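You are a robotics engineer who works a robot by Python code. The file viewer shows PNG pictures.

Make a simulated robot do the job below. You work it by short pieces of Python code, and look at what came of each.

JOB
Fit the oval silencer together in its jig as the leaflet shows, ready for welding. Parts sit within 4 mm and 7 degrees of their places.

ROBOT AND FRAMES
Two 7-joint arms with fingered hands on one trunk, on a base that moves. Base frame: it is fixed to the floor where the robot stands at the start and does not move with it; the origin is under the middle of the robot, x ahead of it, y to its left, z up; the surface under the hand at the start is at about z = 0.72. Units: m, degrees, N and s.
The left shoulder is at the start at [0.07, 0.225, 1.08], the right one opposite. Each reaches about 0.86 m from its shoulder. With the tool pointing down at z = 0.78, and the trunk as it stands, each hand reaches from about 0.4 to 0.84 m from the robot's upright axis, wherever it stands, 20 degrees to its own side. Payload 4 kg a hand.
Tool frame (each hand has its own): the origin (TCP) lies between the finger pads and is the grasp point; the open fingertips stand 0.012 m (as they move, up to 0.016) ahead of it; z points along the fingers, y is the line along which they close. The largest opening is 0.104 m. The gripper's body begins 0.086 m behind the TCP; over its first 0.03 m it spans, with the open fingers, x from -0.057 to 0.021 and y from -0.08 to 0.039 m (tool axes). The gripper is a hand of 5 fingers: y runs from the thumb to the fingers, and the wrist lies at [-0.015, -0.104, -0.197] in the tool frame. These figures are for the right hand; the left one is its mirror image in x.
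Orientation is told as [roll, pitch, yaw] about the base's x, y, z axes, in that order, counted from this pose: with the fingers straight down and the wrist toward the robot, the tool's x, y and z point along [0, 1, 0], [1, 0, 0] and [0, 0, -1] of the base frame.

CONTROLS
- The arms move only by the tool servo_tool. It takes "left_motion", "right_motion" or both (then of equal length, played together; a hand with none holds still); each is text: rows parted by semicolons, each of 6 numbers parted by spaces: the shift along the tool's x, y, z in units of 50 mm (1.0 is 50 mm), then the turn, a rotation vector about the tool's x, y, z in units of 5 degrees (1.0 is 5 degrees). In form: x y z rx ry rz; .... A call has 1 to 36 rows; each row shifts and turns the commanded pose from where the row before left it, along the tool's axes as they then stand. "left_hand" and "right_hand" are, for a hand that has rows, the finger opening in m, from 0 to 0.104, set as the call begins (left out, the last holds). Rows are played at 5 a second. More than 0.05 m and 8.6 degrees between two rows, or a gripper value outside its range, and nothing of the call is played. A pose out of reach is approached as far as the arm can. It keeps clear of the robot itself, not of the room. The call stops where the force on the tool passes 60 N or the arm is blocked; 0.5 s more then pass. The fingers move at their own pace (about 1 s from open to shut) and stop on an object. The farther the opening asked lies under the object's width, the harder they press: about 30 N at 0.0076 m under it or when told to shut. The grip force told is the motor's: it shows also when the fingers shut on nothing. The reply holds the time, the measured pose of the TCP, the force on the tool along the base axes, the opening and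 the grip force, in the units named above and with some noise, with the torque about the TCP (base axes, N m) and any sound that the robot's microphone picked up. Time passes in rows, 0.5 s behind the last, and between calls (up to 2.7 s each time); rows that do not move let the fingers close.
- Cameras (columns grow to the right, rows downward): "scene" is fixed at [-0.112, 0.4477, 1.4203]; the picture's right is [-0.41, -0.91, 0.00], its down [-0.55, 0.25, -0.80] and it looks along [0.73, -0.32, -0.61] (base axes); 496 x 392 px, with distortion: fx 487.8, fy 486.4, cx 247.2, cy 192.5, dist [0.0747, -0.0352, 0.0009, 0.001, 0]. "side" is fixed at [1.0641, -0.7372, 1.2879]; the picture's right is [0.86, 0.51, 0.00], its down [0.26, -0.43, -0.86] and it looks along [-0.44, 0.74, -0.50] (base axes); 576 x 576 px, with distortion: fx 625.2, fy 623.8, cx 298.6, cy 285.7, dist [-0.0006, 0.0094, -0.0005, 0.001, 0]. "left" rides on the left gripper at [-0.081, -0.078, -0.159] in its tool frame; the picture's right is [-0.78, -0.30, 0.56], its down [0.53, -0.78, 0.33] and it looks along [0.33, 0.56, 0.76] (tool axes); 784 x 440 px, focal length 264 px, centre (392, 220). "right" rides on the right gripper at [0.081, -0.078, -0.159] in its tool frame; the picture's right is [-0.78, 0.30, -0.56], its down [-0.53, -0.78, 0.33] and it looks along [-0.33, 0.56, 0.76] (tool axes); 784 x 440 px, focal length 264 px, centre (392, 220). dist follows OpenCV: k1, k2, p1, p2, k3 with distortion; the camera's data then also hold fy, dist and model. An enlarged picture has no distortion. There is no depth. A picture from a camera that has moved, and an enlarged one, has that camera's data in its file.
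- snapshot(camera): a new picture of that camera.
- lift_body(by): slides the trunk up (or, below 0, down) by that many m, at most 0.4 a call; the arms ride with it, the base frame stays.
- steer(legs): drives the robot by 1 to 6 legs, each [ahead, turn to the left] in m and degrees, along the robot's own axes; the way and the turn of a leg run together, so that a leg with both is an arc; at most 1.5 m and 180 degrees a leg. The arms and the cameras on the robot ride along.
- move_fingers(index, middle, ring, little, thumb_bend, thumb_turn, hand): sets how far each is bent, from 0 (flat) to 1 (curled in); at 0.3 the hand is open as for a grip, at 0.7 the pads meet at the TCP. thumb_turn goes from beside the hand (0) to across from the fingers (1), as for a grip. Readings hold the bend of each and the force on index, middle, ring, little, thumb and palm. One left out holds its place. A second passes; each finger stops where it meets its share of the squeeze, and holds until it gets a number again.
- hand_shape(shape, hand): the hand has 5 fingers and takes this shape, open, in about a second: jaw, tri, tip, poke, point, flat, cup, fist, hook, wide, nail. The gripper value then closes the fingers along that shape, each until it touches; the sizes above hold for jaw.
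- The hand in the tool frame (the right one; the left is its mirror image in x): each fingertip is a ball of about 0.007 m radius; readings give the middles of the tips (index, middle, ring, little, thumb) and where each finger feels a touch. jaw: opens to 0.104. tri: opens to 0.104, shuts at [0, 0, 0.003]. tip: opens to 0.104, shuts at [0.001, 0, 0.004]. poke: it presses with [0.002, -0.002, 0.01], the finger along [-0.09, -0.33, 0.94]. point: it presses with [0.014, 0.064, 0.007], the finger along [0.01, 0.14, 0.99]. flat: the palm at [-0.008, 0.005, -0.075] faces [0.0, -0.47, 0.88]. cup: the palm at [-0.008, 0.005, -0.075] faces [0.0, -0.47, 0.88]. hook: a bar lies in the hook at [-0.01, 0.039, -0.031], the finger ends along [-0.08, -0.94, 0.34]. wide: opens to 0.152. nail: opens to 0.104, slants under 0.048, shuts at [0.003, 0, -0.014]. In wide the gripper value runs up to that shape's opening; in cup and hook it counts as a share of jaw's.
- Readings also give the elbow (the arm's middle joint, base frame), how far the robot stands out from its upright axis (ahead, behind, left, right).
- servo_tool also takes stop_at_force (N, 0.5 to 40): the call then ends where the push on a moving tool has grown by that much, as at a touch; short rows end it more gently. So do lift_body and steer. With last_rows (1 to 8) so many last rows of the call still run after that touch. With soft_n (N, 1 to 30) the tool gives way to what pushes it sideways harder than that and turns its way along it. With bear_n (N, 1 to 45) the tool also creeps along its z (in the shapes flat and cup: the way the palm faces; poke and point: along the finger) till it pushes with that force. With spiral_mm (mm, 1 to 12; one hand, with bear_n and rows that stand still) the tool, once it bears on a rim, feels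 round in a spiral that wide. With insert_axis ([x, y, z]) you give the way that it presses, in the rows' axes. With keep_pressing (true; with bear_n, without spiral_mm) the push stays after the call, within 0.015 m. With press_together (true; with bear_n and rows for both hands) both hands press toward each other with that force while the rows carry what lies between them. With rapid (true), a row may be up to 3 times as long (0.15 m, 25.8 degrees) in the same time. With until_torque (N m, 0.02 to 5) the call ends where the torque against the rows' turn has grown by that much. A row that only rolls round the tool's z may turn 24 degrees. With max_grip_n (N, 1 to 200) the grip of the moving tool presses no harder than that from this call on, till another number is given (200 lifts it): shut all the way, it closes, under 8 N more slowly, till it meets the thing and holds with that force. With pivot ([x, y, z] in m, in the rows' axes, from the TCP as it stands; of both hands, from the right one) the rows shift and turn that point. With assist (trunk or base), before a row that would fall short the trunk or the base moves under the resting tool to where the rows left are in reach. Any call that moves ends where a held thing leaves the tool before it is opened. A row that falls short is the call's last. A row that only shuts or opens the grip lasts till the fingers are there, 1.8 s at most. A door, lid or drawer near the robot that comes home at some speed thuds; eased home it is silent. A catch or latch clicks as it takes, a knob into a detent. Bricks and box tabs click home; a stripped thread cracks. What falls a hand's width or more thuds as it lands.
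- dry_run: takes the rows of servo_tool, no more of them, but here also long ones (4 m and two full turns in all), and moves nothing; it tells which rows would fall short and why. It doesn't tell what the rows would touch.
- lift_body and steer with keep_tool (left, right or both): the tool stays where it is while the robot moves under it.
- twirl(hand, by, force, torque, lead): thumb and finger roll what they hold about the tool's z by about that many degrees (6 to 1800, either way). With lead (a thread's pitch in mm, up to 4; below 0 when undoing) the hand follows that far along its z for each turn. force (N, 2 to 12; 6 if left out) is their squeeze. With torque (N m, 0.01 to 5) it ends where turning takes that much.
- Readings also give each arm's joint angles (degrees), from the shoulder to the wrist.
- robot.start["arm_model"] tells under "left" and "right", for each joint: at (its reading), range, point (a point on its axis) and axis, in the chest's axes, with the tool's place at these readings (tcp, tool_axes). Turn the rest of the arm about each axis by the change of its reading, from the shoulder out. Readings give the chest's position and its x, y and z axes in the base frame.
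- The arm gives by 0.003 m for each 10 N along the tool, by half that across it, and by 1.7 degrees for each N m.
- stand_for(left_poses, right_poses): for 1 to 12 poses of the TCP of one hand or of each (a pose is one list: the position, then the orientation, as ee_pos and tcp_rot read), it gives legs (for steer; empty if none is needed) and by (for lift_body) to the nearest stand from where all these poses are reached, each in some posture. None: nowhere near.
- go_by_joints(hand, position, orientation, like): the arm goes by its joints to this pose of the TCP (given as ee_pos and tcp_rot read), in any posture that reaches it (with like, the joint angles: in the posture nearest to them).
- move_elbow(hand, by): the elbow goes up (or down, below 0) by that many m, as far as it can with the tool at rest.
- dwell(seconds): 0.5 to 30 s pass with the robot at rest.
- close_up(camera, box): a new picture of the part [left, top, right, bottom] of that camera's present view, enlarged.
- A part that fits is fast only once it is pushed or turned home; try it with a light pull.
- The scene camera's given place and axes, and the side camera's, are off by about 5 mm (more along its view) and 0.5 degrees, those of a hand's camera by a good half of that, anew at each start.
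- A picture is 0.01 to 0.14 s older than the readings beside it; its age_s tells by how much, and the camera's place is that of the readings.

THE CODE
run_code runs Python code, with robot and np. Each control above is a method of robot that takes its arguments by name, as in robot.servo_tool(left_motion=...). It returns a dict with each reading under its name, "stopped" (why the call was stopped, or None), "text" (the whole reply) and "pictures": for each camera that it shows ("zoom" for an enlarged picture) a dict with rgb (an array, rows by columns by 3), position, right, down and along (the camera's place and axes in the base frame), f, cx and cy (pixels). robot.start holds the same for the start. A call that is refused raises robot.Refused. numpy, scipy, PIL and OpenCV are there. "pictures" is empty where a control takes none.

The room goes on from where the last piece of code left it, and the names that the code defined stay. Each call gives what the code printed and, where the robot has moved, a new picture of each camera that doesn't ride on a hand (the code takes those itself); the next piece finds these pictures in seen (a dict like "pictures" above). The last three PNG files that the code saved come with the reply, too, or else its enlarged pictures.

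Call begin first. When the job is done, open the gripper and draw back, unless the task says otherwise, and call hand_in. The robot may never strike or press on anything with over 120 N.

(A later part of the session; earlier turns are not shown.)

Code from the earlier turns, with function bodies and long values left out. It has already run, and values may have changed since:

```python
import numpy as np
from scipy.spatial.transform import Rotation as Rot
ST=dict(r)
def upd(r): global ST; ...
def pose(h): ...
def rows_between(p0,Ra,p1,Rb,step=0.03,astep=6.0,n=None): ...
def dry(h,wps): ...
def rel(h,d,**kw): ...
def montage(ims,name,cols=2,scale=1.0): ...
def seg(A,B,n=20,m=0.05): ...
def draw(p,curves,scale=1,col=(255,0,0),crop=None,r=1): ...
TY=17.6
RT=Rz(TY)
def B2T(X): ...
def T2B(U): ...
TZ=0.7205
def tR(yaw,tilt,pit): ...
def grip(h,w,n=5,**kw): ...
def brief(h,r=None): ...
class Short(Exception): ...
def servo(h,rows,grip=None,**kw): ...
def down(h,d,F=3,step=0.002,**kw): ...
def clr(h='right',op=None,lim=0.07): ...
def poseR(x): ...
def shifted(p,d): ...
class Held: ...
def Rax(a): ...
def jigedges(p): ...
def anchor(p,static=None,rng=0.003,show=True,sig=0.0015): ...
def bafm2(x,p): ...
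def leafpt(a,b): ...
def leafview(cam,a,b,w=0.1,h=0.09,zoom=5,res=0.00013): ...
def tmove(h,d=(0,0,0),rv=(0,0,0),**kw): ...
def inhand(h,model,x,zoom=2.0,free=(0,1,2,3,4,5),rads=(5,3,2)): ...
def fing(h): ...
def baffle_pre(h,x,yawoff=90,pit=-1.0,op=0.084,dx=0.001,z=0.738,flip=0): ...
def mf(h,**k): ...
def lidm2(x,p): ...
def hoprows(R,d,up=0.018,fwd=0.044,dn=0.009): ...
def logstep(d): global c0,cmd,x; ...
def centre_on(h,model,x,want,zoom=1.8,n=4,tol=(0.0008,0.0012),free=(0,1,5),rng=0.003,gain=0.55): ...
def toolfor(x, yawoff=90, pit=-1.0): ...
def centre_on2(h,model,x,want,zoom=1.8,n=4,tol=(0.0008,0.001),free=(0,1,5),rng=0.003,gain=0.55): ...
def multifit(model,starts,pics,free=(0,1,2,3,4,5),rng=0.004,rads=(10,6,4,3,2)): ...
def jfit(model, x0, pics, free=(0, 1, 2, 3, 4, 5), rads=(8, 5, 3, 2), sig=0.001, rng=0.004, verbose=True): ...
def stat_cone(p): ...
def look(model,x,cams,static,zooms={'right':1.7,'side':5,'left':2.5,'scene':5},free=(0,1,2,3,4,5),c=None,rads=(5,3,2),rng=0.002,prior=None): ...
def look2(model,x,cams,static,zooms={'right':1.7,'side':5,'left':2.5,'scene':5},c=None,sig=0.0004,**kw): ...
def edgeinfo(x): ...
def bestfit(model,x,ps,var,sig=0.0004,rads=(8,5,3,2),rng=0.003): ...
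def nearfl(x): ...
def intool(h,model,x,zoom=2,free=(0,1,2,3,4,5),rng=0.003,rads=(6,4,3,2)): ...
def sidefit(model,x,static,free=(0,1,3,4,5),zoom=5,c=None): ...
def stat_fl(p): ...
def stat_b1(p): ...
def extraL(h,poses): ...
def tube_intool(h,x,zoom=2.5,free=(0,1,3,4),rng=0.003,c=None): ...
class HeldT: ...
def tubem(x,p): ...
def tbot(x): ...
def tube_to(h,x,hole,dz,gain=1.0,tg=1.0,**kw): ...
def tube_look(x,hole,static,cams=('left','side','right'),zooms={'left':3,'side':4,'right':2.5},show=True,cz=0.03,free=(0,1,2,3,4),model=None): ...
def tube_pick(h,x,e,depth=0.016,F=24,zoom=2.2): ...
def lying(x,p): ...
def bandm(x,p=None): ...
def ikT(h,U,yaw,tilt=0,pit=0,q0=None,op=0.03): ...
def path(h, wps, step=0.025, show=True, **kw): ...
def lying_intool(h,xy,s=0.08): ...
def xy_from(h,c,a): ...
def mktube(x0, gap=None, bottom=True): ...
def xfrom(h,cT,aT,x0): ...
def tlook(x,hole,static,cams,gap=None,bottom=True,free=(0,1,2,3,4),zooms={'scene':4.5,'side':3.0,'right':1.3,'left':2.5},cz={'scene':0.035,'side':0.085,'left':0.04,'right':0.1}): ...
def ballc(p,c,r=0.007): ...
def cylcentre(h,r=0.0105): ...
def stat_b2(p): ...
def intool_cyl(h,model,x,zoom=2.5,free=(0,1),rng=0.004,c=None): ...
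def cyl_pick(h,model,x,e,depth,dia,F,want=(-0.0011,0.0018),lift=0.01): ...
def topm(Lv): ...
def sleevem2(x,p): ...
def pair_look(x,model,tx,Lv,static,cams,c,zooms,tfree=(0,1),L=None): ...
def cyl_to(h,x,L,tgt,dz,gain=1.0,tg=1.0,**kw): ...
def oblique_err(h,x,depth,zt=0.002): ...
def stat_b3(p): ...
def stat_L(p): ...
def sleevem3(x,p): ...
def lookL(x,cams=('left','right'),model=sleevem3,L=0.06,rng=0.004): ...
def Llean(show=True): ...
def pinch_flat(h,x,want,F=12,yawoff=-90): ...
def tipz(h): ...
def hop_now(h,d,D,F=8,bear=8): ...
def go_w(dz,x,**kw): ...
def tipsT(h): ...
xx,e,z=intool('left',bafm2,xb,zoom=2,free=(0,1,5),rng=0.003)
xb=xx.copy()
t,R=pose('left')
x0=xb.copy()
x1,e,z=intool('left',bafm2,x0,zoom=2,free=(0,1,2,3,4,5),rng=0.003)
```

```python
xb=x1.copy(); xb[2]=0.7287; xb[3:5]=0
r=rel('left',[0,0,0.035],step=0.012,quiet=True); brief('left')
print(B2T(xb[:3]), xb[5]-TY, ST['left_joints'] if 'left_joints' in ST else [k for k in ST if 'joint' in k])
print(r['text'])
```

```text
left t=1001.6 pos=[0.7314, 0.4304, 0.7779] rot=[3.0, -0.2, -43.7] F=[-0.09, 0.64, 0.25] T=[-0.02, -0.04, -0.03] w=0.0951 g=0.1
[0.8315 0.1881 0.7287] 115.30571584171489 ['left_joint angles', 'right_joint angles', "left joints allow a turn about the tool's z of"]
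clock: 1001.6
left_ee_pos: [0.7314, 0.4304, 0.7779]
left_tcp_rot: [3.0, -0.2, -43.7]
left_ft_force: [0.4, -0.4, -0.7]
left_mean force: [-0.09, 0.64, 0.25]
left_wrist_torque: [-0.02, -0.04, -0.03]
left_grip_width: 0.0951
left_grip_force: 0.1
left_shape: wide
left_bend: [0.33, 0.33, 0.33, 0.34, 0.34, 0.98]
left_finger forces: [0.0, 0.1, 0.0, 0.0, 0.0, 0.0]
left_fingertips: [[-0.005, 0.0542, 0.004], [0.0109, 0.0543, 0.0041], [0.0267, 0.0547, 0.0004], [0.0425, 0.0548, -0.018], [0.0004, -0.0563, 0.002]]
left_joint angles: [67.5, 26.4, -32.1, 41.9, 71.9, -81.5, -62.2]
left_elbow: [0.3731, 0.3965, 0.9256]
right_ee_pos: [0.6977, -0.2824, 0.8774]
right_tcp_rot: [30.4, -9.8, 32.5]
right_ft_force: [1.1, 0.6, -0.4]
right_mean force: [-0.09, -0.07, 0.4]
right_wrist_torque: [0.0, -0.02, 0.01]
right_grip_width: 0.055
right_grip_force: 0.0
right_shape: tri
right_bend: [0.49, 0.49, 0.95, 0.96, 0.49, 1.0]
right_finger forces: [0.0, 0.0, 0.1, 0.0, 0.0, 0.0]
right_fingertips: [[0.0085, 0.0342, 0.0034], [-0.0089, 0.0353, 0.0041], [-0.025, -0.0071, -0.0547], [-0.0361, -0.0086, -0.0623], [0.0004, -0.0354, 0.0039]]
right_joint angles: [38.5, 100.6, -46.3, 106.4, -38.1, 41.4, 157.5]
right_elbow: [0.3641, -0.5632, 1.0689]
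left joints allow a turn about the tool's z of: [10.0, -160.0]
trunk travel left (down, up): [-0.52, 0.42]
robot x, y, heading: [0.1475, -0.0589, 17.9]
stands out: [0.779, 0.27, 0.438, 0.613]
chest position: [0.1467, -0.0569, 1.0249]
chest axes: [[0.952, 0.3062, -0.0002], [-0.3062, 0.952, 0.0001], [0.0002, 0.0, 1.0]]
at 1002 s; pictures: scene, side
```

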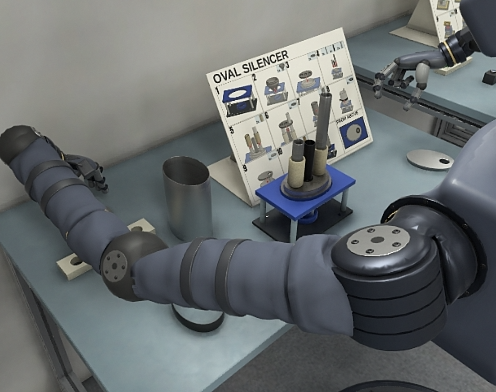

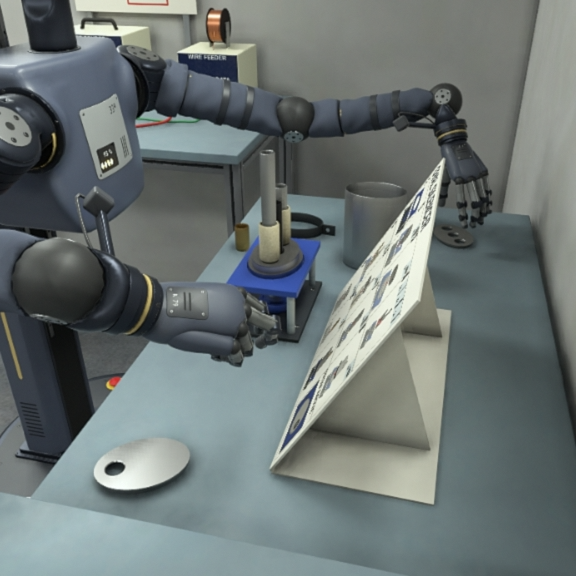

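```python
print(robot.start['arm_model']['left'].keys() if isinstance(robot.start['arm_model']['left'],dict) else type(robot.start['arm_model']['left']))
am=robot.start['arm_model']['left']
try:
    print([ (j['range']) for j in am['joints']])
except Exception as e: print(e, am)
q0=np.array(ST['left_joint angles'])
for U in [(0.80,0.375,0.725),(0.815,0.23,0.73),(0.738,0.33,0.74)]:
    for yaw,tilt,pit in [(-63,0,0),(-63,-15,0),(-90,0,0),(0,0,0),(30,0,0),(45,0,0),(60,0,0),(60,0,20),(75,0,0),(90,0,0),(90,0,20)]:
        q=ikT('left',U,yaw,tilt,pit,q0)
```

```text
dict_keys(['at', 'range', 'point', 'axis', 'slides', 'tcp', 'tool_axes'])
'joints' {'at': [11.03, 74.42, 32.07, 114.63, 79.31, -100.44, 16.04], 'range': [[-66.0, 170.0], [-23.0, 147.0], [-147.0, 147.0], [2.0, 144.0], [-164.0, 164.0], [-115.0, 115.0], [-172.0, 172.0]], 'point': [[0.0698, 0.1548, 0.0001], [0.0698, 0.2248, 0.0001], [0.0749, 0.3202, -0.026], [0.1015, 0.5456, -0.0735], [0.1726, 0.5373, -0.002], [0.3086, 0.4799, 0.1485], [0.3417, 0.4799, 0.1045]], 'axis': [[0.0, -1.0, -0.0002], [0.9815, 0.0, 0.1914], [-0.0514, -0.9633, 0.2634], [0.6774, -0.2274, -0.6995], [-0.6456, 0.272, -0.7136], [-0.2208, -0.961, -0.1665], [-0.6019, -0.0001, 0.7985]], 'slides': [False, False, False, False, False, False, False], 'tcp': [0.4131, 0.4649, -0.0488], 'tool_axes': [[0.0001, 1.0, 0.0002], [1.0, -0.0001, 0.0002], [0.0002, 0.0002, -1.0]]}
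[0.8   0.375 0.725] -63 0 0 q [ 76.  32. -24.   7.  68. -81. -96.] e 0.0172 elb [0.47 0.3  0.97] {'table': (-0.006, 0)}
[0.8   0.375 0.725] -63 -15 0 q [ 77.  33. -35.   7.  78. -86. -88.] e 0.0400 elb [0.47 0.3  0.98] {'table': (-0.003, 1)}
[0.8   0.375 0.725] -90 0 0 q [  78.   31.  -35.    7.   73.  -90. -117.] e 0.0368 elb [0.48 0.29 0.98] {'table': (-0.007, 0)}
[0.8   0.375 0.725] 0 0 0 q [ 53.  47. -37.  59.  58. -59.  -3.] e 0.0000 elb [0.39 0.36 0.9 ] {'table': (0.012, 0)}
[0.8   0.375 0.725] 30 0 0 q [ 54.  46. -43.  65.  37. -67.  40.] e 0.0000 elb [0.39 0.36 0.9 ] {'table': (0.002, 4)}
[0.8   0.375 0.725] 45 0 0 q [ 53.  41. -37.  64.  24. -76.  53.] e 0.0000 elb [0.41 0.33 0.88] {'table': (-0.005, 4)}
[0.8   0.375 0.725] 60 0 0 q [ 59.  39. -46.  59.  23. -82.  69.] e 0.0000 elb [0.43 0.32 0.9 ] {'table': (-0.008, 4)}
[0.8   0.375 0.725] 60 0 20 q [ 74.  34. -59.  30.  51. -79.  54.] e 0.0000 elb [0.47 0.3  0.96] {'table': (0.005, 4)}
[0.8   0.375 0.725] 75 0 0 q [ 55.  12.   8.  51. -31. -86.  57.] e 0.0000 elb [0.47 0.2  0.86] {'table': (-0.007, 4)}
[0.8   0.375 0.725] 90 0 0 q [ 63.   7.  22.  37. -51. -86.  69.] e 0.0000 elb [0.49 0.17 0.89] {'table': (-0.007, 4)}
[0.8   0.375 0.725] 90 0 20 q [ 74.  26. -37.  20.  25. -87.  77.] e 0.0001 elb [0.49 0.26 0.96] {'table': (0.005, 4)}
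[0.815 0.23  0.73 ] -63 0 0 q [ 71.  29. -48.  28.  90. -78. -75.] e 0.0000 elb [0.48 0.27 0.94] {'table': (-0.002, 0)}
[0.815 0.23  0.73 ] -63 -15 0 q [ 77.  21. -38.   7.  81. -85. -78.] e 0.0183 elb [0.5  0.24 0.97] {'table': (-0.001, 1)}
[0.815 0.23  0.73 ] -90 0 0 q [  79.   20.  -43.    7.   81.  -89. -107.] e 0.0166 elb [0.5  0.23 0.98] {'table': (-0.002, 0)}
[0.815 0.23  0.73 ] 0 0 0 q [ 59.  42. -52.  72.  50. -62.  23.] e 0.0000 elb [0.41 0.34 0.9 ] {'table': (-0.003, 0)}
[0.815 0.23  0.73 ] 30 0 0 q [ 67.  40. -69.  73.  39. -73.  64.] e 0.0000 elb [0.44 0.33 0.93] {'table': (-0.002, 4)}
[0.815 0.23  0.73 ] 45 0 0 q [ 66.  35. -65.  69.  33. -83.  76.] e 0.0000 elb [0.45 0.3  0.92] {'table': (-0.003, 0)}
[0.815 0.23  0.73 ] 60 0 0 q [ 65.  28. -58.  63.  25. -92.  84.] e 0.0000 elb [0.47 0.27 0.91] {'table': (-0.003, 0)}
[0.815 0.23  0.73 ] 60 0 20 q [ 80.  30. -82.  46.  65. -82.  77.] e 0.0000 elb [0.48 0.27 0.98] {'table': (-0.015, 1)}
[0.815 0.23  0.73 ] 75 0 0 q [ 55.   2.  -3.  53. -32. -96.  68.] e 0.0000 elb [0.47 0.14 0.85] {'table': (-0.002, 4), 'shell': (0.017, 30)}
[0.815 0.23  0.73 ] 90 0 0 q [ 62.  -2.   5.  39. -43. -98.  82.] e 0.0000 elb [0.49 0.12 0.89] {'table': (-0.002, 4), 'shell': (0.013, 29)}
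[0.815 0.23  0.73 ] 90 0 20 q [ 80.  25. -82.  39.  65. -90. 104.] e 0.0000 elb [0.49 0.25 0.98] {'table': (-0.015, 1)}
[0.738 0.33  0.74 ] -63 0 0 q [ 64.  50. -52.  47. 102. -80. -74.] e 0.0000 elb [0.4  0.37 0.94] {'table': (0.008, 0)}
[0.738 0.33  0.74 ] -63 -15 0 q [ 77.  32. -41.   8.  84. -96. -85.] e 0.0055 elb [0.47 0.29 0.97] {'table': (0.006, 1)}
[0.738 0.33  0.74 ] -90 0 0 q [  78.   31.  -51.    8.   89. -100. -114.] e 0.0023 elb [0.48 0.29 0.98] {'table': (0.007, 0)}
[0.738 0.33  0.74 ] 0 0 0 q [ 43.  57. -36.  84.  56. -63.  15.] e 0.0000 elb [0.33 0.4  0.9 ] {'table': (0.007, 1)}
[0.738 0.33  0.74 ] 30 0 0 q [ 54.  58. -55.  89.  41. -72.  58.] e 0.0000 elb [0.35 0.4  0.93] {'table': (0.007, 0)}
[0.738 0.33  0.74 ] 45 0 0 q [ 56.  54. -55.  87.  36. -83.  72.] e 0.0000 elb [0.37 0.39 0.92] {'table': (0.007, 4)}
[0.738 0.33  0.74 ] 60 0 0 q [ 69.  53. -73.  84.  40. -88.  90.] e 0.0000 elb [0.39 0.38 0.95] {'table': (0.007, 4)}
[0.738 0.33  0.74 ] 60 0 20 q [ 74.  51. -74.  68.  63. -85.  76.] e 0.0000 elb [0.41 0.37 0.97] {'table': (0.002, 0)}
[0.738 0.33  0.74 ] 75 0 0 q [ 75.  49. -82.  78.  45. -94. 104.] e 0.0001 elb [0.42 0.36 0.97] {'table': (0.008, 4)}
[0.738 0.33  0.74 ] 90 0 0 q [ 50.  -4.  26.  70. -57. -96.  56.] e 0.0000 elb [0.46 0.11 0.83] {'table': (0.008, 4), 'brass': (0.025, 24)}
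[0.738 0.33  0.74 ] 90 0 20 q [ 75.  48. -76.  65.  63. -93. 105.] e 0.0001 elb [0.42 0.36 0.97] {'table': (0.01, 1)}
at 1002 s; pictures: none, as the robot has not moved
```

```python
r=upd(robot.hand_shape(shape='tip',hand='left')); r=grip('left',0.048,6,max_grip_n=200); brief('left'); fing('left')
U=B2T(xb[:3]); ywb=xb[5]-TY-180
r=path('left',[((U[0],U[1],0.748),ywb,0,0)],step=0.01)
fing('left'); W=tipsT('left')
xx,e,z=intool('left',bafm2,xb,zoom=2,free=(0,1,5),rng=0.004)
Rb=poseR(xx); print(((W-xx[:3])@Rb*1000).round(1))
montage([draw(z,bafm2(xx,z)+[W[[0,4]]*[1,1,0]+[0,0,0.7287]],scale=1.5)],'a.png',cols=1)
```

```text
left t=1004.9 pos=[0.7315, 0.4303, 0.7777] rot=[3.0, -0.2, -43.7] F=[0.1, 0.19, 0.1] T=[0.01, 0.0, 0.02] w=0.0478 g=0.1
  ff [0.1, 0.1, 0.0, 0.0, 0.0, 0.1] bend [0.51, 0.93, 0.95, 0.96, 0.5, 1.0] I[0.2, 30.8, 4.6]/None M[9.5, -4.4, -46.7]/None T[0.7, -32.3, 2.4]/None
  T [0.8322 0.1877 0.7477] elbow [0.49 0.24 0.95] q [72, 21, -32, 24, 73, -81, -74] {'table': (0.016, 4)}
  ff [0.0, 0.0, 0.1, 0.0, 0.0, 0.1] bend [0.51, 0.93, 0.95, 0.96, 0.5, 1.0] I[0.2, 30.8, 4.6]/None M[9.5, -4.4, -46.7]/None T[0.7, -32.3, 2.4]/None
   tip heights [22.8 73.9 83.2 89.2 24.6]
 pic 0 inl 95/186 med 0.43;
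  in tool [-0.29 -0.95 18.99] axis [ 0.005  0.005 -1.   ] long [ 0.    -1.    -0.005]
[[-31.7  -0.4  14.6]
 [  3.8  -9.4  65.7]
 [  7.9 -25.4  75. ]
 [  8.1 -35.6  81. ]
 [ 31.4  -0.9  16.4]]
at 1006 s; pictures: scene, side, a.png
```

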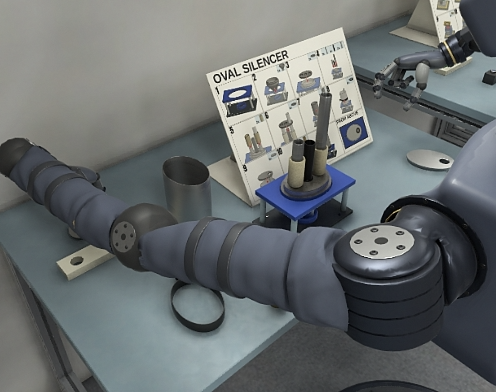

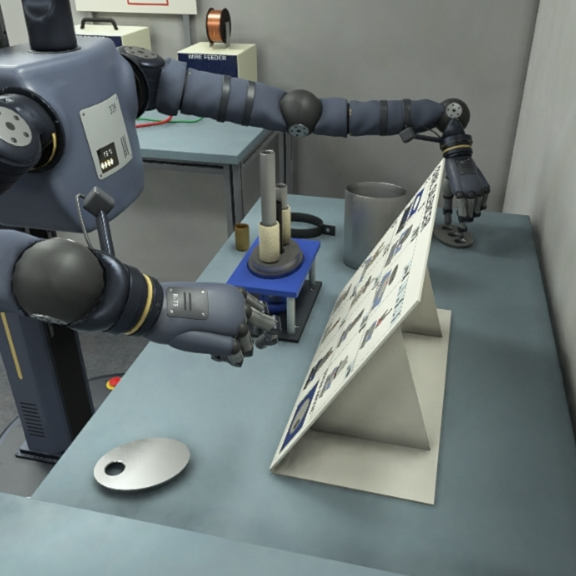

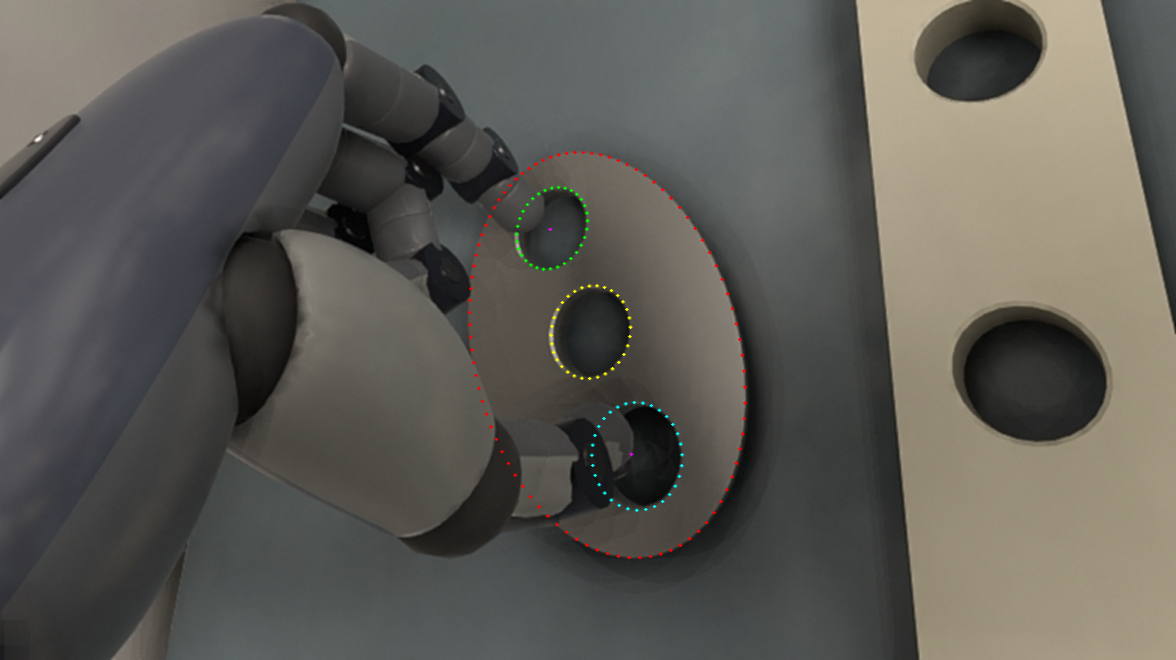

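```python
xb=xx.copy(); Rb=poseR(xb)
r=down('left',0.022,F=2.5,step=0.002); fing('left'); W=tipsT('left')
r=servo('left',[np.zeros(6)]*5,bear_n=4); brief('left'); fing('left'); W=tipsT('left'); print(((W-xb[:3])@Rb*1000).round(1)[[0,4]])
r=servo('left',[np.zeros(6)]*7,0.036,bear_n=4,max_grip_n=4); brief('left'); fing('left'); W=tipsT('left'); print(((W-xb[:3])@Rb*1000).round(1)[[0,4]])
xx,e,z=intool('left',bafm2,xb,zoom=2,free=(0,1,5),rng=0.004)
montage([draw(z,bafm2(xx,z),scale=1.5)],'a.png',cols=1)
```

```text
left t=1008.8 pos=[0.7365, 0.4302, 0.7321] rot=[0.2, -0.1, -47.1] F=[0.5, -0.1, 1.7] T=[-0.02, -0.02, 0.05] w=0.0484 g=0.1 STOPPED: stopped in row 10 (left hand): the force on the tool changed by as much as was asked; the commanded pose now lies on the row's line, as far along as the tool got | stopped in row 10 (left hand): the force on the tool changed by as much as was asked; the commanded pose now lies on the row's line, as far along as the tool got
  ff [0.9, 0.1, 0.0, 0.0, 0.0, 0.1] bend [0.51, 0.93, 0.95, 0.96, 0.5, 1.0] I[0.2, 30.8, 4.6]/[-2.6, 33.7, 12.7] M[9.5, -4.4, -46.7]/None T[0.7, -32.3, 2.4]/None
   tip heights [ 7.1 58.3 67.6 73.6  9.1]
left t=1010.1 pos=[0.7368, 0.4298, 0.7322] rot=[0.3, -0.2, -47.2] F=[-0.14, -0.09, 3.21] T=[0.08, 0.12, 0.04] w=0.0481 g=0.1
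  ff [0.0, 0.0, 0.0, 0.0, 4.3, 0.0] bend [0.51, 0.93, 0.95, 0.96, 0.52, 1.0] I[0.7, 30.9, 4.2]/None M[9.5, -4.4, -46.7]/None T[0.7, -32.3, 2.4]/[-4.0, -35.0, 11.9]
   tip heights [ 7.6 58.4 67.7 73.8  9.2]
[[-32.5  -0.7  -0.6]
 [ 30.7  -0.6   1. ]]
left t=1012.0 pos=[0.7372, 0.4297, 0.732] rot=[0.4, 0.0, -47.3] F=[0.1, 0.05, 3.54] T=[0.03, 0.1, 0.01] w=0.0378 g=4.2
  ff [3.3, 0.0, 0.0, 0.0, 5.8, 0.0] bend [0.55, 0.98, 1.0, 1.0, 0.56, 1.0] I[0.5, 26.3, 3.9]/[-0.8, 20.6, 4.8] M[9.3, -3.4, -54.7]/None T[0.2, -26.7, 2.9]/[-1.1, -24.5, 8.3]
   tip heights [ 7.6 66.3 72.4 78.2  8.6]
[[-28.2  -0.7  -0.6]
 [ 24.8  -0.4   0.4]]
 pic 0 inl 93/186 med 0.29;
  in tool [0.37 0.86 3.3 ] axis [ 0.007  0.    -1.   ] long [-0.002 -1.    -0.   ]
at 1012 s; pictures: scene, side, a.png
```

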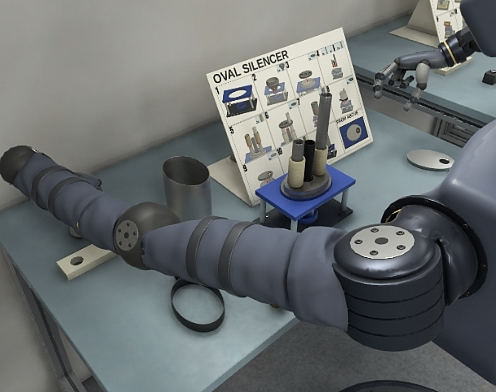

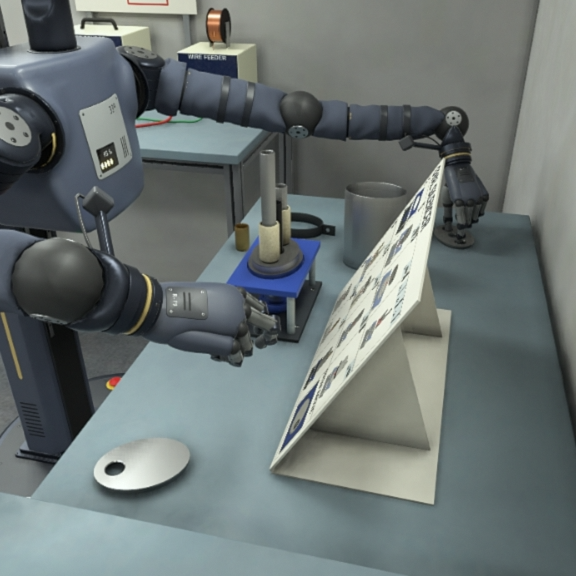

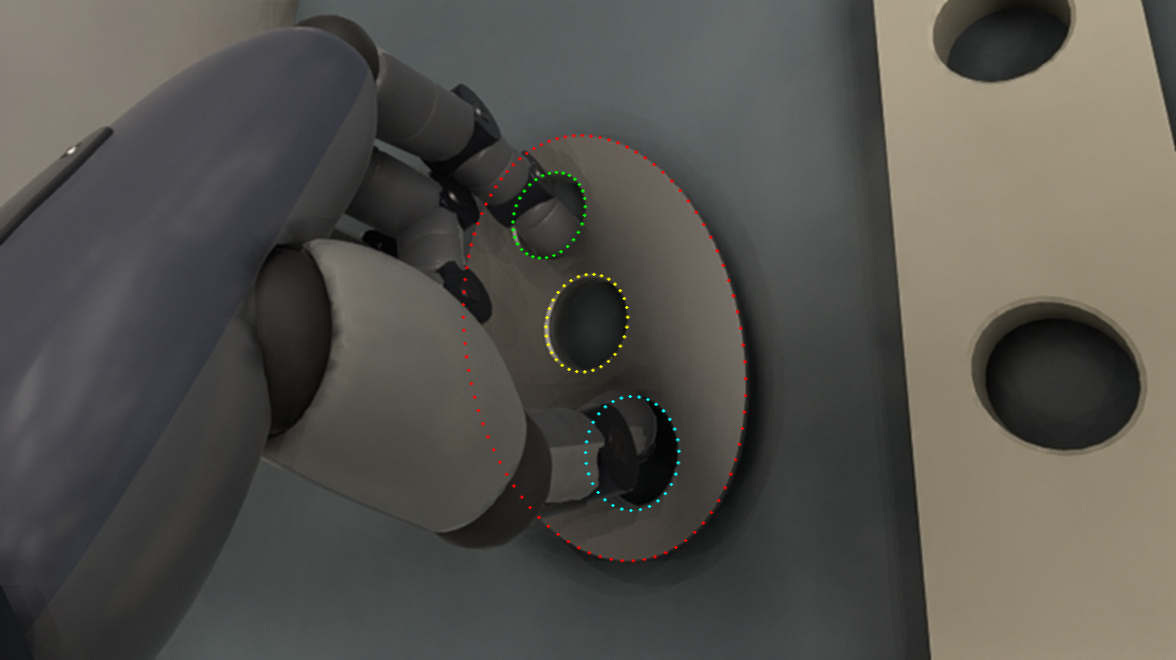

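```python
xb=xx.copy()
q=np.array(ST['left_joint angles'])
for U,y in [((0.832,0.20),-45),((0.832,0.215),-20),((0.832,0.23),5),((0.83,0.245),30),((0.825,0.26),50),((0.815,0.275),70),((0.815,0.33),70)]:
    q=ikT('left',U+(0.732,),y,0,0,q)
def slide(h,U,yaw,bear=3,step=0.004,ang=4,pit=0,tilt=0,**kw):
    t,R=pose(h); p=T2B(np.array([U[0],U[1],t[2]])); Rn=RT@tR(yaw,tilt,pit)
    txt=dry(h,[(p,Rn)]).split('\n')[0]
    if 'every row' not in txt: raise Short(txt)
    rows=rows_between(t,R,p,Rn,step,ang)
    r=servo(h,list(rows)+[np.zeros(6)],bear_n=bear,**kw); brief(h,r); fing(h); clr(h); return r
r=servo('left',[np.zeros(6)]*3,0.041,bear_n=3); fing('left')
r=slide('left',(0.832,0.215),-20)
t,R=pose('left'); x0=xb.copy(); x0[:2]=t[:2]; x0[5]=ST['left_tcp_rot'][2]+180
xx,e,z=intool('left',bafm2,x0,zoom=2,free=(0,1,5),rng=0.004); print(xx[5]-x0[5])
montage([draw(z,bafm2(xx,z),scale=1.2)],'a.png',cols=1)
```

```text
[0.832 0.2   0.732] -45 0 0 q [ 66.  32. -50.  45.  82. -66. -46.] e 0.0000 elb [0.46 0.29 0.92] {'table': (-0.001, 4)}
[0.832 0.215 0.732] -20 0 0 q [ 64.  39. -57.  60.  69. -57.  -7.] e 0.0000 elb [0.43 0.32 0.92] {'table': (-0.001, 4)}
[0.832 0.23  0.732] 5 0 0 q [ 66.  41. -64.  67.  52. -59.  31.] e 0.0000 elb [0.43 0.33 0.93] {'table': (-0.001, 1)}
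[0.83  0.245 0.732] 30 0 0 q [ 70.  39. -72.  67.  42. -69.  62.] e 0.0000 elb [0.44 0.32 0.94] {'table': (-0.001, 1)}
[0.825 0.26  0.732] 50 0 0 q [ 75.  36. -80.  63.  42. -78.  81.] e 0.0000 elb [0.46 0.31 0.96] {'table': (-0.001, 1)}
[0.815 0.275 0.732] 70 0 0 q [ 79.  32. -87.  56.  47. -86.  97.] e 0.0000 elb [0.48 0.29 0.97] {'table': (-0.001, 1)}
[0.815 0.33  0.732] 70 0 0 q [ 77.  36. -82.  52.  44. -83.  90.] e 0.0000 elb [0.46 0.3  0.97] {'table': (-0.001, 4)}
  ff [1.1, 0.1, 0.0, 0.0, 2.9, 0.0] bend [0.54, 0.98, 1.0, 1.0, 0.55, 1.0] I[-0.1, 26.9, 4.3]/[-2.6, 25.2, 8.3] M[9.3, -3.4, -54.7]/None T[0.0, -26.4, 2.6]/[-2.3, -28.1, 9.7]
left t=1016.1 pos=[0.7279, 0.4567, 0.7315] rot=[-0.3, 0.0, -2.3] F=[0.7, 0.3, 2.5] T=[0.04, -0.05, -0.03] w=0.0416 g=0.0
  ff [2.7, 0.0, 0.0, 0.0, 0.2, 0.0] bend [0.54, 0.98, 1.0, 1.0, 0.54, 1.0] I[0.6, 28.5, 5.0]/[-3.1, 28.8, 11.3] M[9.3, -3.4, -54.7]/None T[0.2, -27.8, 2.9]/None
  T [0.8319 0.2152 0.7315] elbow [0.43 0.29 0.87] q [55, 32, -31, 61, 53, -67, -13] {'table': (-0.001, 1), 'shell': (0.07, 14)}
 pic 0 inl 98/186 med 0.30;
  in tool [-1.08  1.33  2.81] axis [-0.005  0.    -1.   ] long [ 0.044 -0.999 -0.   ]
-2.4969535677774104
at 1016 s; pictures: scene, side, a.png
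```

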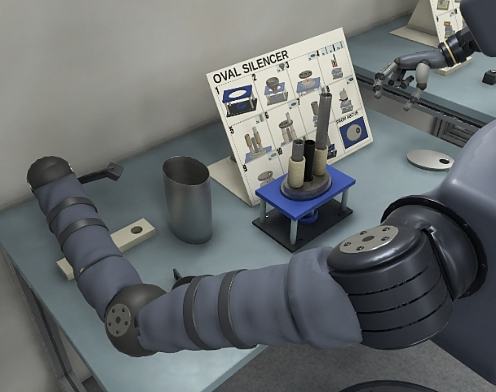

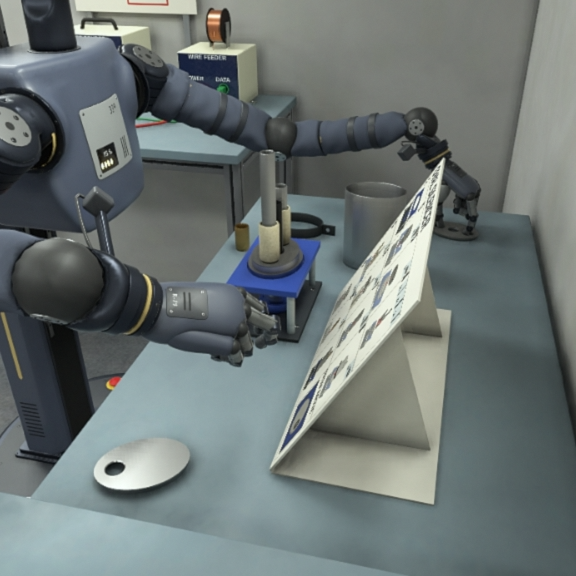

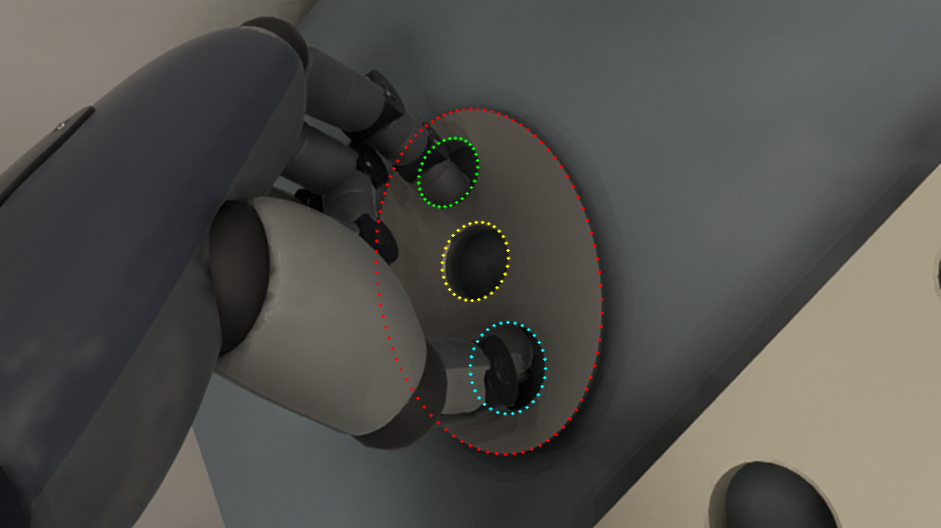

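```python
r=slide('left',(0.83,0.245),30)
print(dry('left',[(T2B(np.array([0.818,0.275,0.7315])),RT@tR(72,0,0)),(T2B(np.array([0.812,0.33,0.7315])),RT@tR(75,0,0))]))
r=slide('left',(0.818,0.275),72)
t,R=pose('left'); x0=xb.copy(); x0[:2]=t[:2]; x0[5]=ST['left_tcp_rot'][2]+180-2
xx,e,z=intool('left',bafm2,x0,zoom=1.3,free=(0,1,5),rng=0.004); print(xx[5]-x0[5])
edgeL=lambda v: seg(T2B(np.array([0.6,v,TZ])),T2B(np.array([1.0,v,TZ])))
montage([draw(z,bafm2(xx,z)+[edgeL(0.345)],scale=1.8)],'a.png',cols=1)
```

```text
left t=1019.4 pos=[0.7163, 0.4847, 0.732] rot=[0.0, 0.1, 47.6] F=[-1.8, 0.5, 2.4] T=[0.03, -0.06, 0.01] w=0.0399 g=0.1
  ff [3.4, 0.1, 0.0, 0.1, 1.0, 0.0] bend [0.54, 0.98, 1.0, 1.0, 0.55, 1.0] I[0.1, 26.4, 3.9]/[-1.8, 26.3, 10.4] M[9.3, -3.4, -54.7]/None T[-0.6, -27.2, 2.8]/[-0.9, -20.8, 5.0]
  T [0.8293 0.2454 0.732 ] elbow [0.44 0.27 0.86] q [52, 28, -32, 68, 18, -79, 44] {'table': (-0.0, 1)}
every row is in reach
left fingertips at the last pose, as now bent (base frame): [[0.673, 0.588, 0.727], [0.665, 0.557, 0.785], [0.65, 0.553, 0.792], [0.639, 0.552, 0.798], [0.676, 0.534, 0.727]]
left t=1022.4 pos=[0.6965, 0.5085, 0.7327] rot=[-0.2, 0.0, 89.5] F=[-0.4, -1.0, 3.5] T=[-0.09, -0.01, -0.02] w=0.0406 g=0.1
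  ff [0.2, 0.1, 0.0, 0.0, 3.0, 0.0] bend [0.54, 0.98, 1.0, 1.0, 0.56, 1.0] I[-0.6, 26.7, 3.5]/None M[9.3, -3.4, -54.7]/None T[0.6, -28.2, 2.9]/[-1.5, -28.6, 10.6]
  T [0.8177 0.2741 0.7327] elbow [0.47 0.23 0.87] q [58, 19, -30, 54, 0, -96, 77] {'table': (-0.001, 4)}
 pic 0 inl 93/186 med 0.40;
  in tool [-3.78  0.25  4.01] axis [-0.003 -0.    -1.   ] long [ 0.05  -0.999 -0.   ]
-0.8554161802509839
at 1022 s; pictures: scene, side, a.png
```

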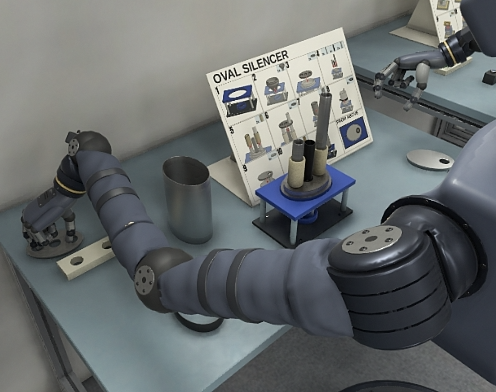

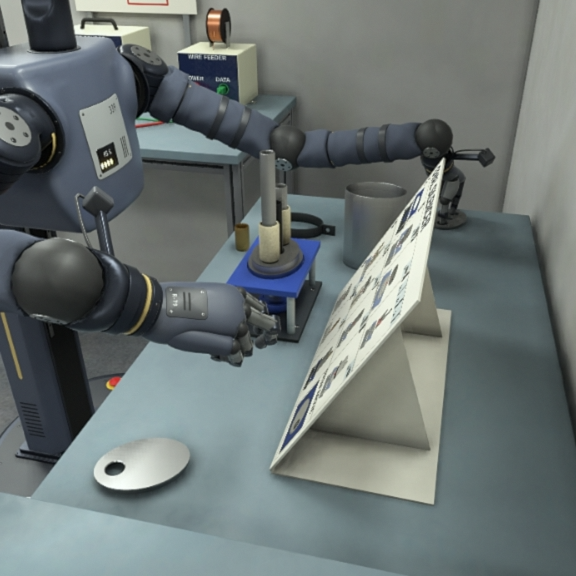

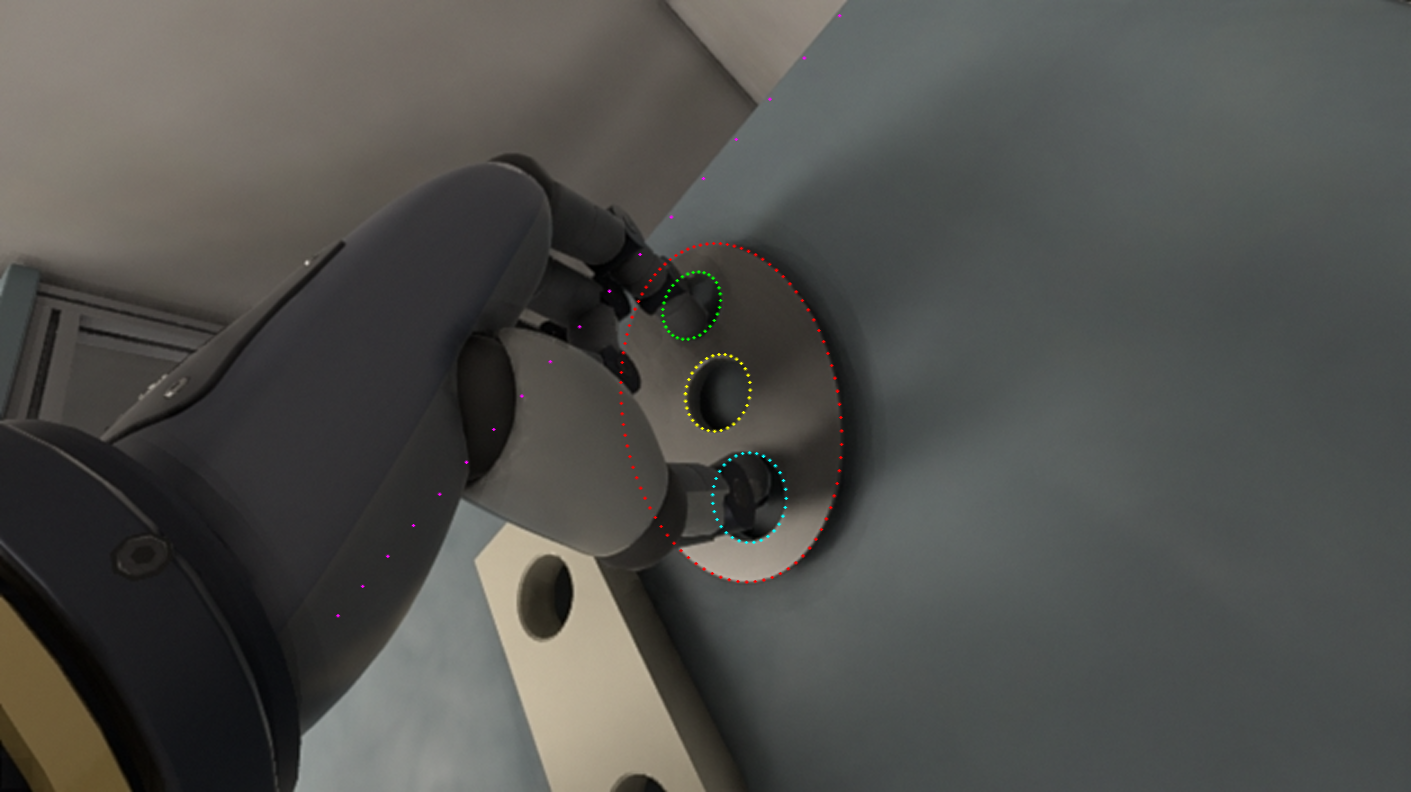

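```python
def bpz(p,u,v,zz):
    d=np.array(p['along'])+np.array(p['right'])*(u-p['cx'])/p['f']+np.array(p['down'])*(v-p['cy'])/p['f']
    o=np.array(p['position']); return o+d*(zz-o[2])/d[2]
for u,v in [(848,0),(757,105),(648,238)]:
    print(B2T(bpz(z,(u+.5)/1.8-.5,(v+.5)/1.8-.5,TZ)).round(4))
print('plate',B2T(xx[:3]),xx[5]-TY-180)
r=slide('left',(0.812,0.316),76)
t,R=pose('left'); x0=xx.copy(); x0[:3]=t+R@np.array([-0.002,0,0]); x0[2]=0.7287; x0[5]=ST['left_tcp_rot'][2]+180-2
xx,e,z=intool('left',bafm2,x0,zoom=1.8,free=(0,1,5),rng=0.004); print('plate',B2T(xx[:3]),xx[5]-TY-180)
montage([draw(z,bafm2(xx,z)+[edgeL(0.349)],scale=1.8)],'a.png',cols=1)
```

```text
[0.9483 0.3465 0.7205]
[0.8998 0.3479 0.7205]
[0.8351 0.3471 0.7205]
plate [0.8213 0.2732 0.7287] 69.04458381974902
left t=1025.2 pos=[0.6793, 0.548, 0.7322] rot=[0.2, -0.2, 93.9] F=[-0.1, -0.2, 2.9] T=[0.09, 0.01, 0.01] w=0.0398 g=0.0
  ff [3.2, 0.1, 0.0, 0.0, 1.0, 0.0] bend [0.54, 0.98, 1.0, 1.0, 0.54, 1.0] I[0.4, 26.4, 4.3]/[-2.2, 28.0, 11.9] M[9.3, -3.4, -54.7]/None T[0.8, -27.5, 2.7]/[0.7, -21.3, 5.3]
  T [0.8132 0.3169 0.7322] elbow [0.47 0.24 0.88] q [59, 21, -29, 50, -1, -95, 77] {'table': (-0.0, 4)}
 pic 0 inl 94/186 med 0.37;
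  in tool [-2.95  0.2   3.49] axis [ 0.003  0.003 -1.   ] long [ 0.057 -0.998 -0.003]
plate [0.8161 0.3165 0.7287] 73.05610875123526
at 1025 s; pictures: scene, side, a.png
```

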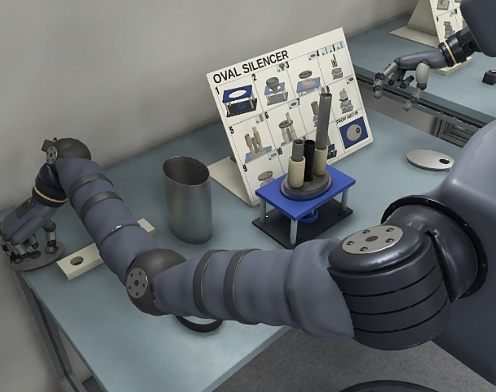

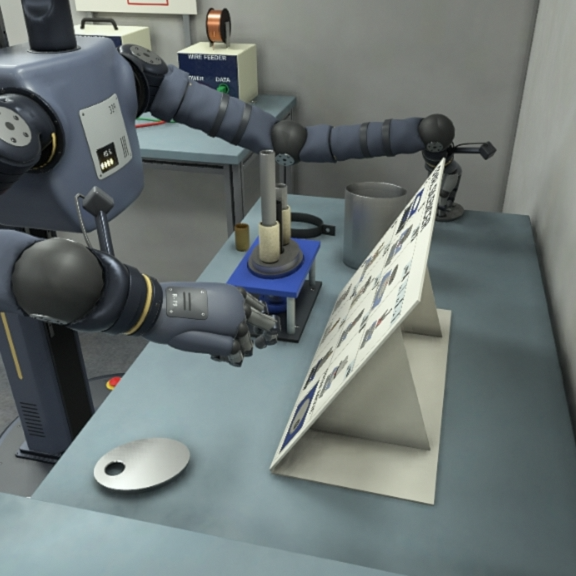

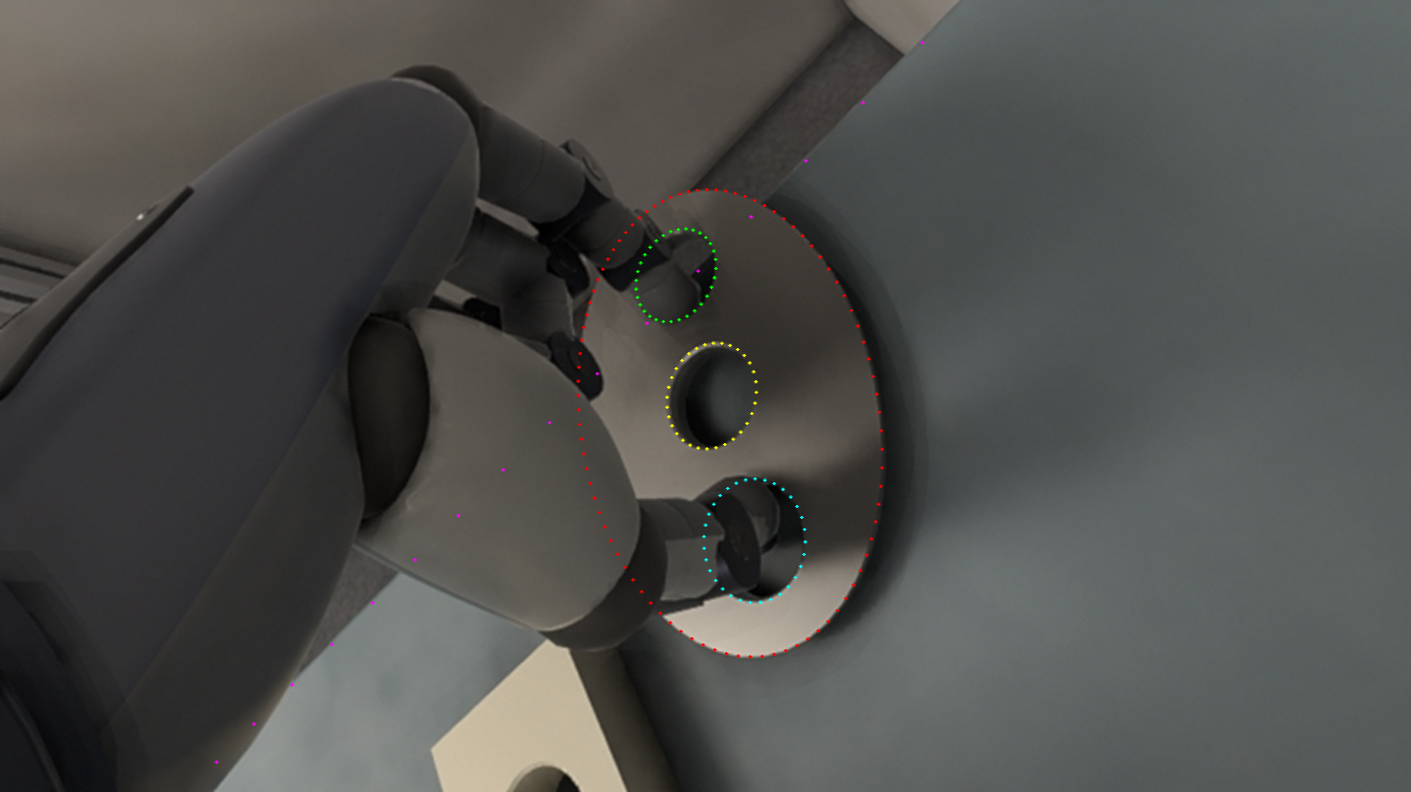

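```python
def pitch_about(h,ang,ptool,bear=3,n=None,**kw):
    t,R=pose(h); c=t+R@np.array(ptool); ax=R[:,0].copy(); ax[2]=0; ax/=np.linalg.norm(ax)
    dR=Rot.from_rotvec(ax*np.radians(ang)).as_matrix()
    p=c+dR@(t-c); Rn=dR@R
    rows=rows_between(t,R,p,Rn,0.002,1.5)
    if bear: kw['bear_n']=bear
    r=servo(h,list(rows)+[np.zeros(6)]*2,**kw); brief(h,r); fing(h); tipsT(h); return r
r=slide('left',(0.812,0.3318),79,step=0.003)
def seeplate(xg,zoom=1.8,free=(0,1,2,3,4,5)):
    xx,e,z=intool('left',bafm2,xg,zoom=zoom,free=free,rng=0.004); print('plate',B2T(xx[:3]).round(4),(xx[3:5]).round(1),round(xx[5]-TY-180,1)); return xx,z
t,R=pose('left'); x0=xx.copy(); x0[:3]=t+R@np.array([-0.002,0,0]); x0[2]=0.7287; x0[5]=ST['left_tcp_rot'][2]+180-2
xx,z1=seeplate(x0,free=(0,1,5))
W=tipsT('left'); print(B2T(W[0]),B2T(W[4]))
print('tool x',pose('left')[1][:,0])
montage([draw(z1,bafm2(xx,z1)+[edgeL(0.3485)],scale=1.5)],'a.png',cols=1)
```

```text
left t=1026.9 pos=[0.6731, 0.5626, 0.7328] rot=[-0.1, 0.2, 96.4] F=[1.1, -0.4, 2.7] T=[-0.02, -0.01, 0.01] w=0.0426 g=0.1
  ff [0.5, 0.0, 0.0, 0.0, 2.4, 0.1] bend [0.54, 0.98, 1.0, 1.0, 0.54, 1.0] I[-0.1, 27.2, 3.4]/[3.1, 22.2, 3.8] M[9.3, -3.4, -54.7]/None T[0.2, -26.7, 2.6]/[-1.5, -26.9, 9.0]
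  T [0.8117 0.3327 0.7328] elbow [0.47 0.24 0.88] q [60, 22, -28, 48, -1, -94, 78] {'table': (-0.001, 4)}
 pic 0 inl 92/186 med 0.46;
  in tool [-2.67  0.64  4.1 ] axis [-0.002 -0.003 -1.   ] long [ 0.044 -0.999  0.003]
plate [0.8144 0.3328 0.7287] [0. 0.] 76.3
   tip heights [ 8.8 67.  74.2 79.8  9.8]
[0.8171 0.3594 0.7293] [0.8063 0.3066 0.7303]
tool x [-0.9938 -0.1115 -0.0017]
at 1027 s; pictures: scene, side, a.png
```

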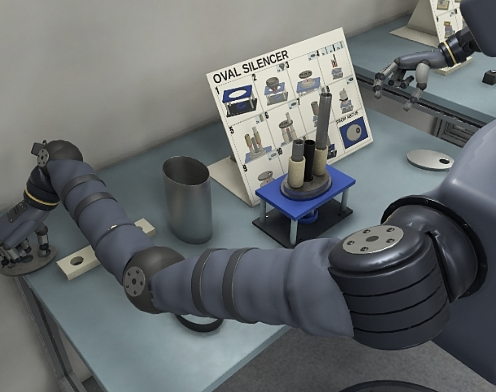

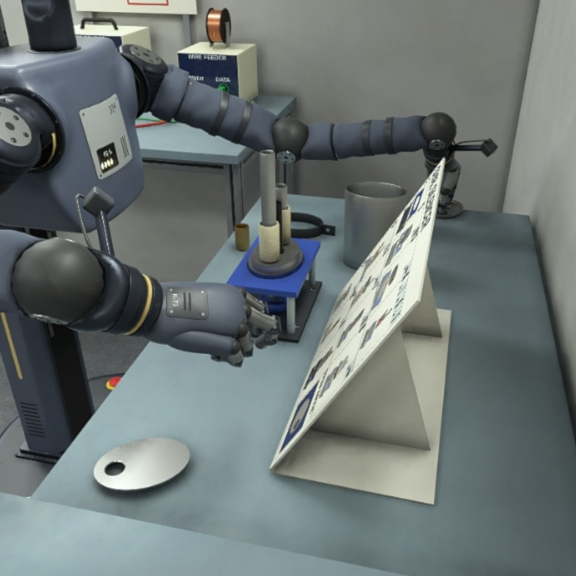

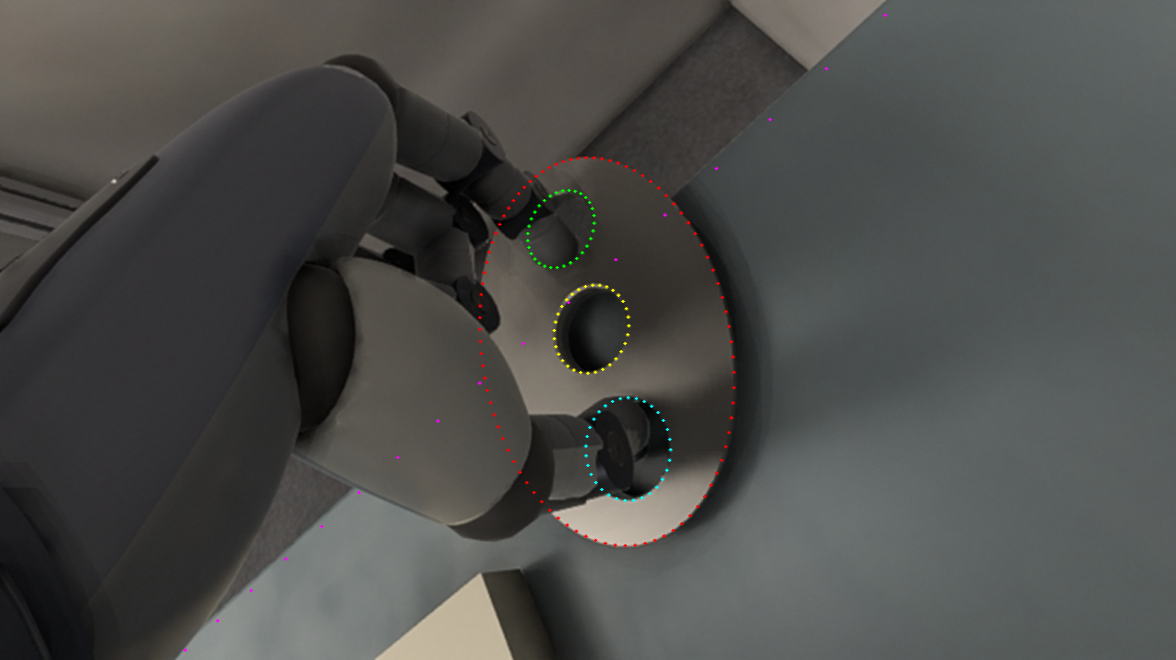

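```python
r=pitch_about('left',7,(0,-0.027,0.003))
xx2,z1=seeplate(xx)
W=tipsT('left'); Rb=poseR(xx2); print(((W-xx2[:3])@Rb*1000).round(1)[[0,4]])
montage([draw(z1,bafm2(xx2,z1)+[edgeL(0.3485)],scale=1.5)],'a.png',cols=1)
```

```text
left t=1028.7 pos=[0.672, 0.5612, 0.7277] rot=[0.0, 7.1, 96.5] F=[-0.18, 0.47, 2.08] T=[-0.01, 0.0, -0.01] w=0.0404 g=0.1
  ff [1.5, 0.0, 0.0, 0.0, 1.9, 0.1] bend [0.55, 0.98, 1.0, 1.0, 0.55, 1.0] I[0.5, 26.5, 3.1]/[1.4, 21.3, 4.2] M[9.3, -3.4, -54.7]/None T[0.2, -27.8, 3.3]/[-1.1, -25.9, 6.8]
   tip heights [ 0.8 61.9 69.3 75.1  7.4]
 pic 0 inl 100/186 med 0.28;
  in tool [-2.88  0.52 -1.53] axis [-0.005 -0.116 -0.993] long [ 0.026 -0.993  0.116]
plate [0.8132 0.3319 0.7292] [0.2 0.5] 77.4
   tip heights [ 0.8 61.9 69.3 75.1  7.4]
[[-25.2  -4.   -7.6]
 [ 28.8  -2.3  -1.5]]
at 1029 s; pictures: scene, side, a.png
```

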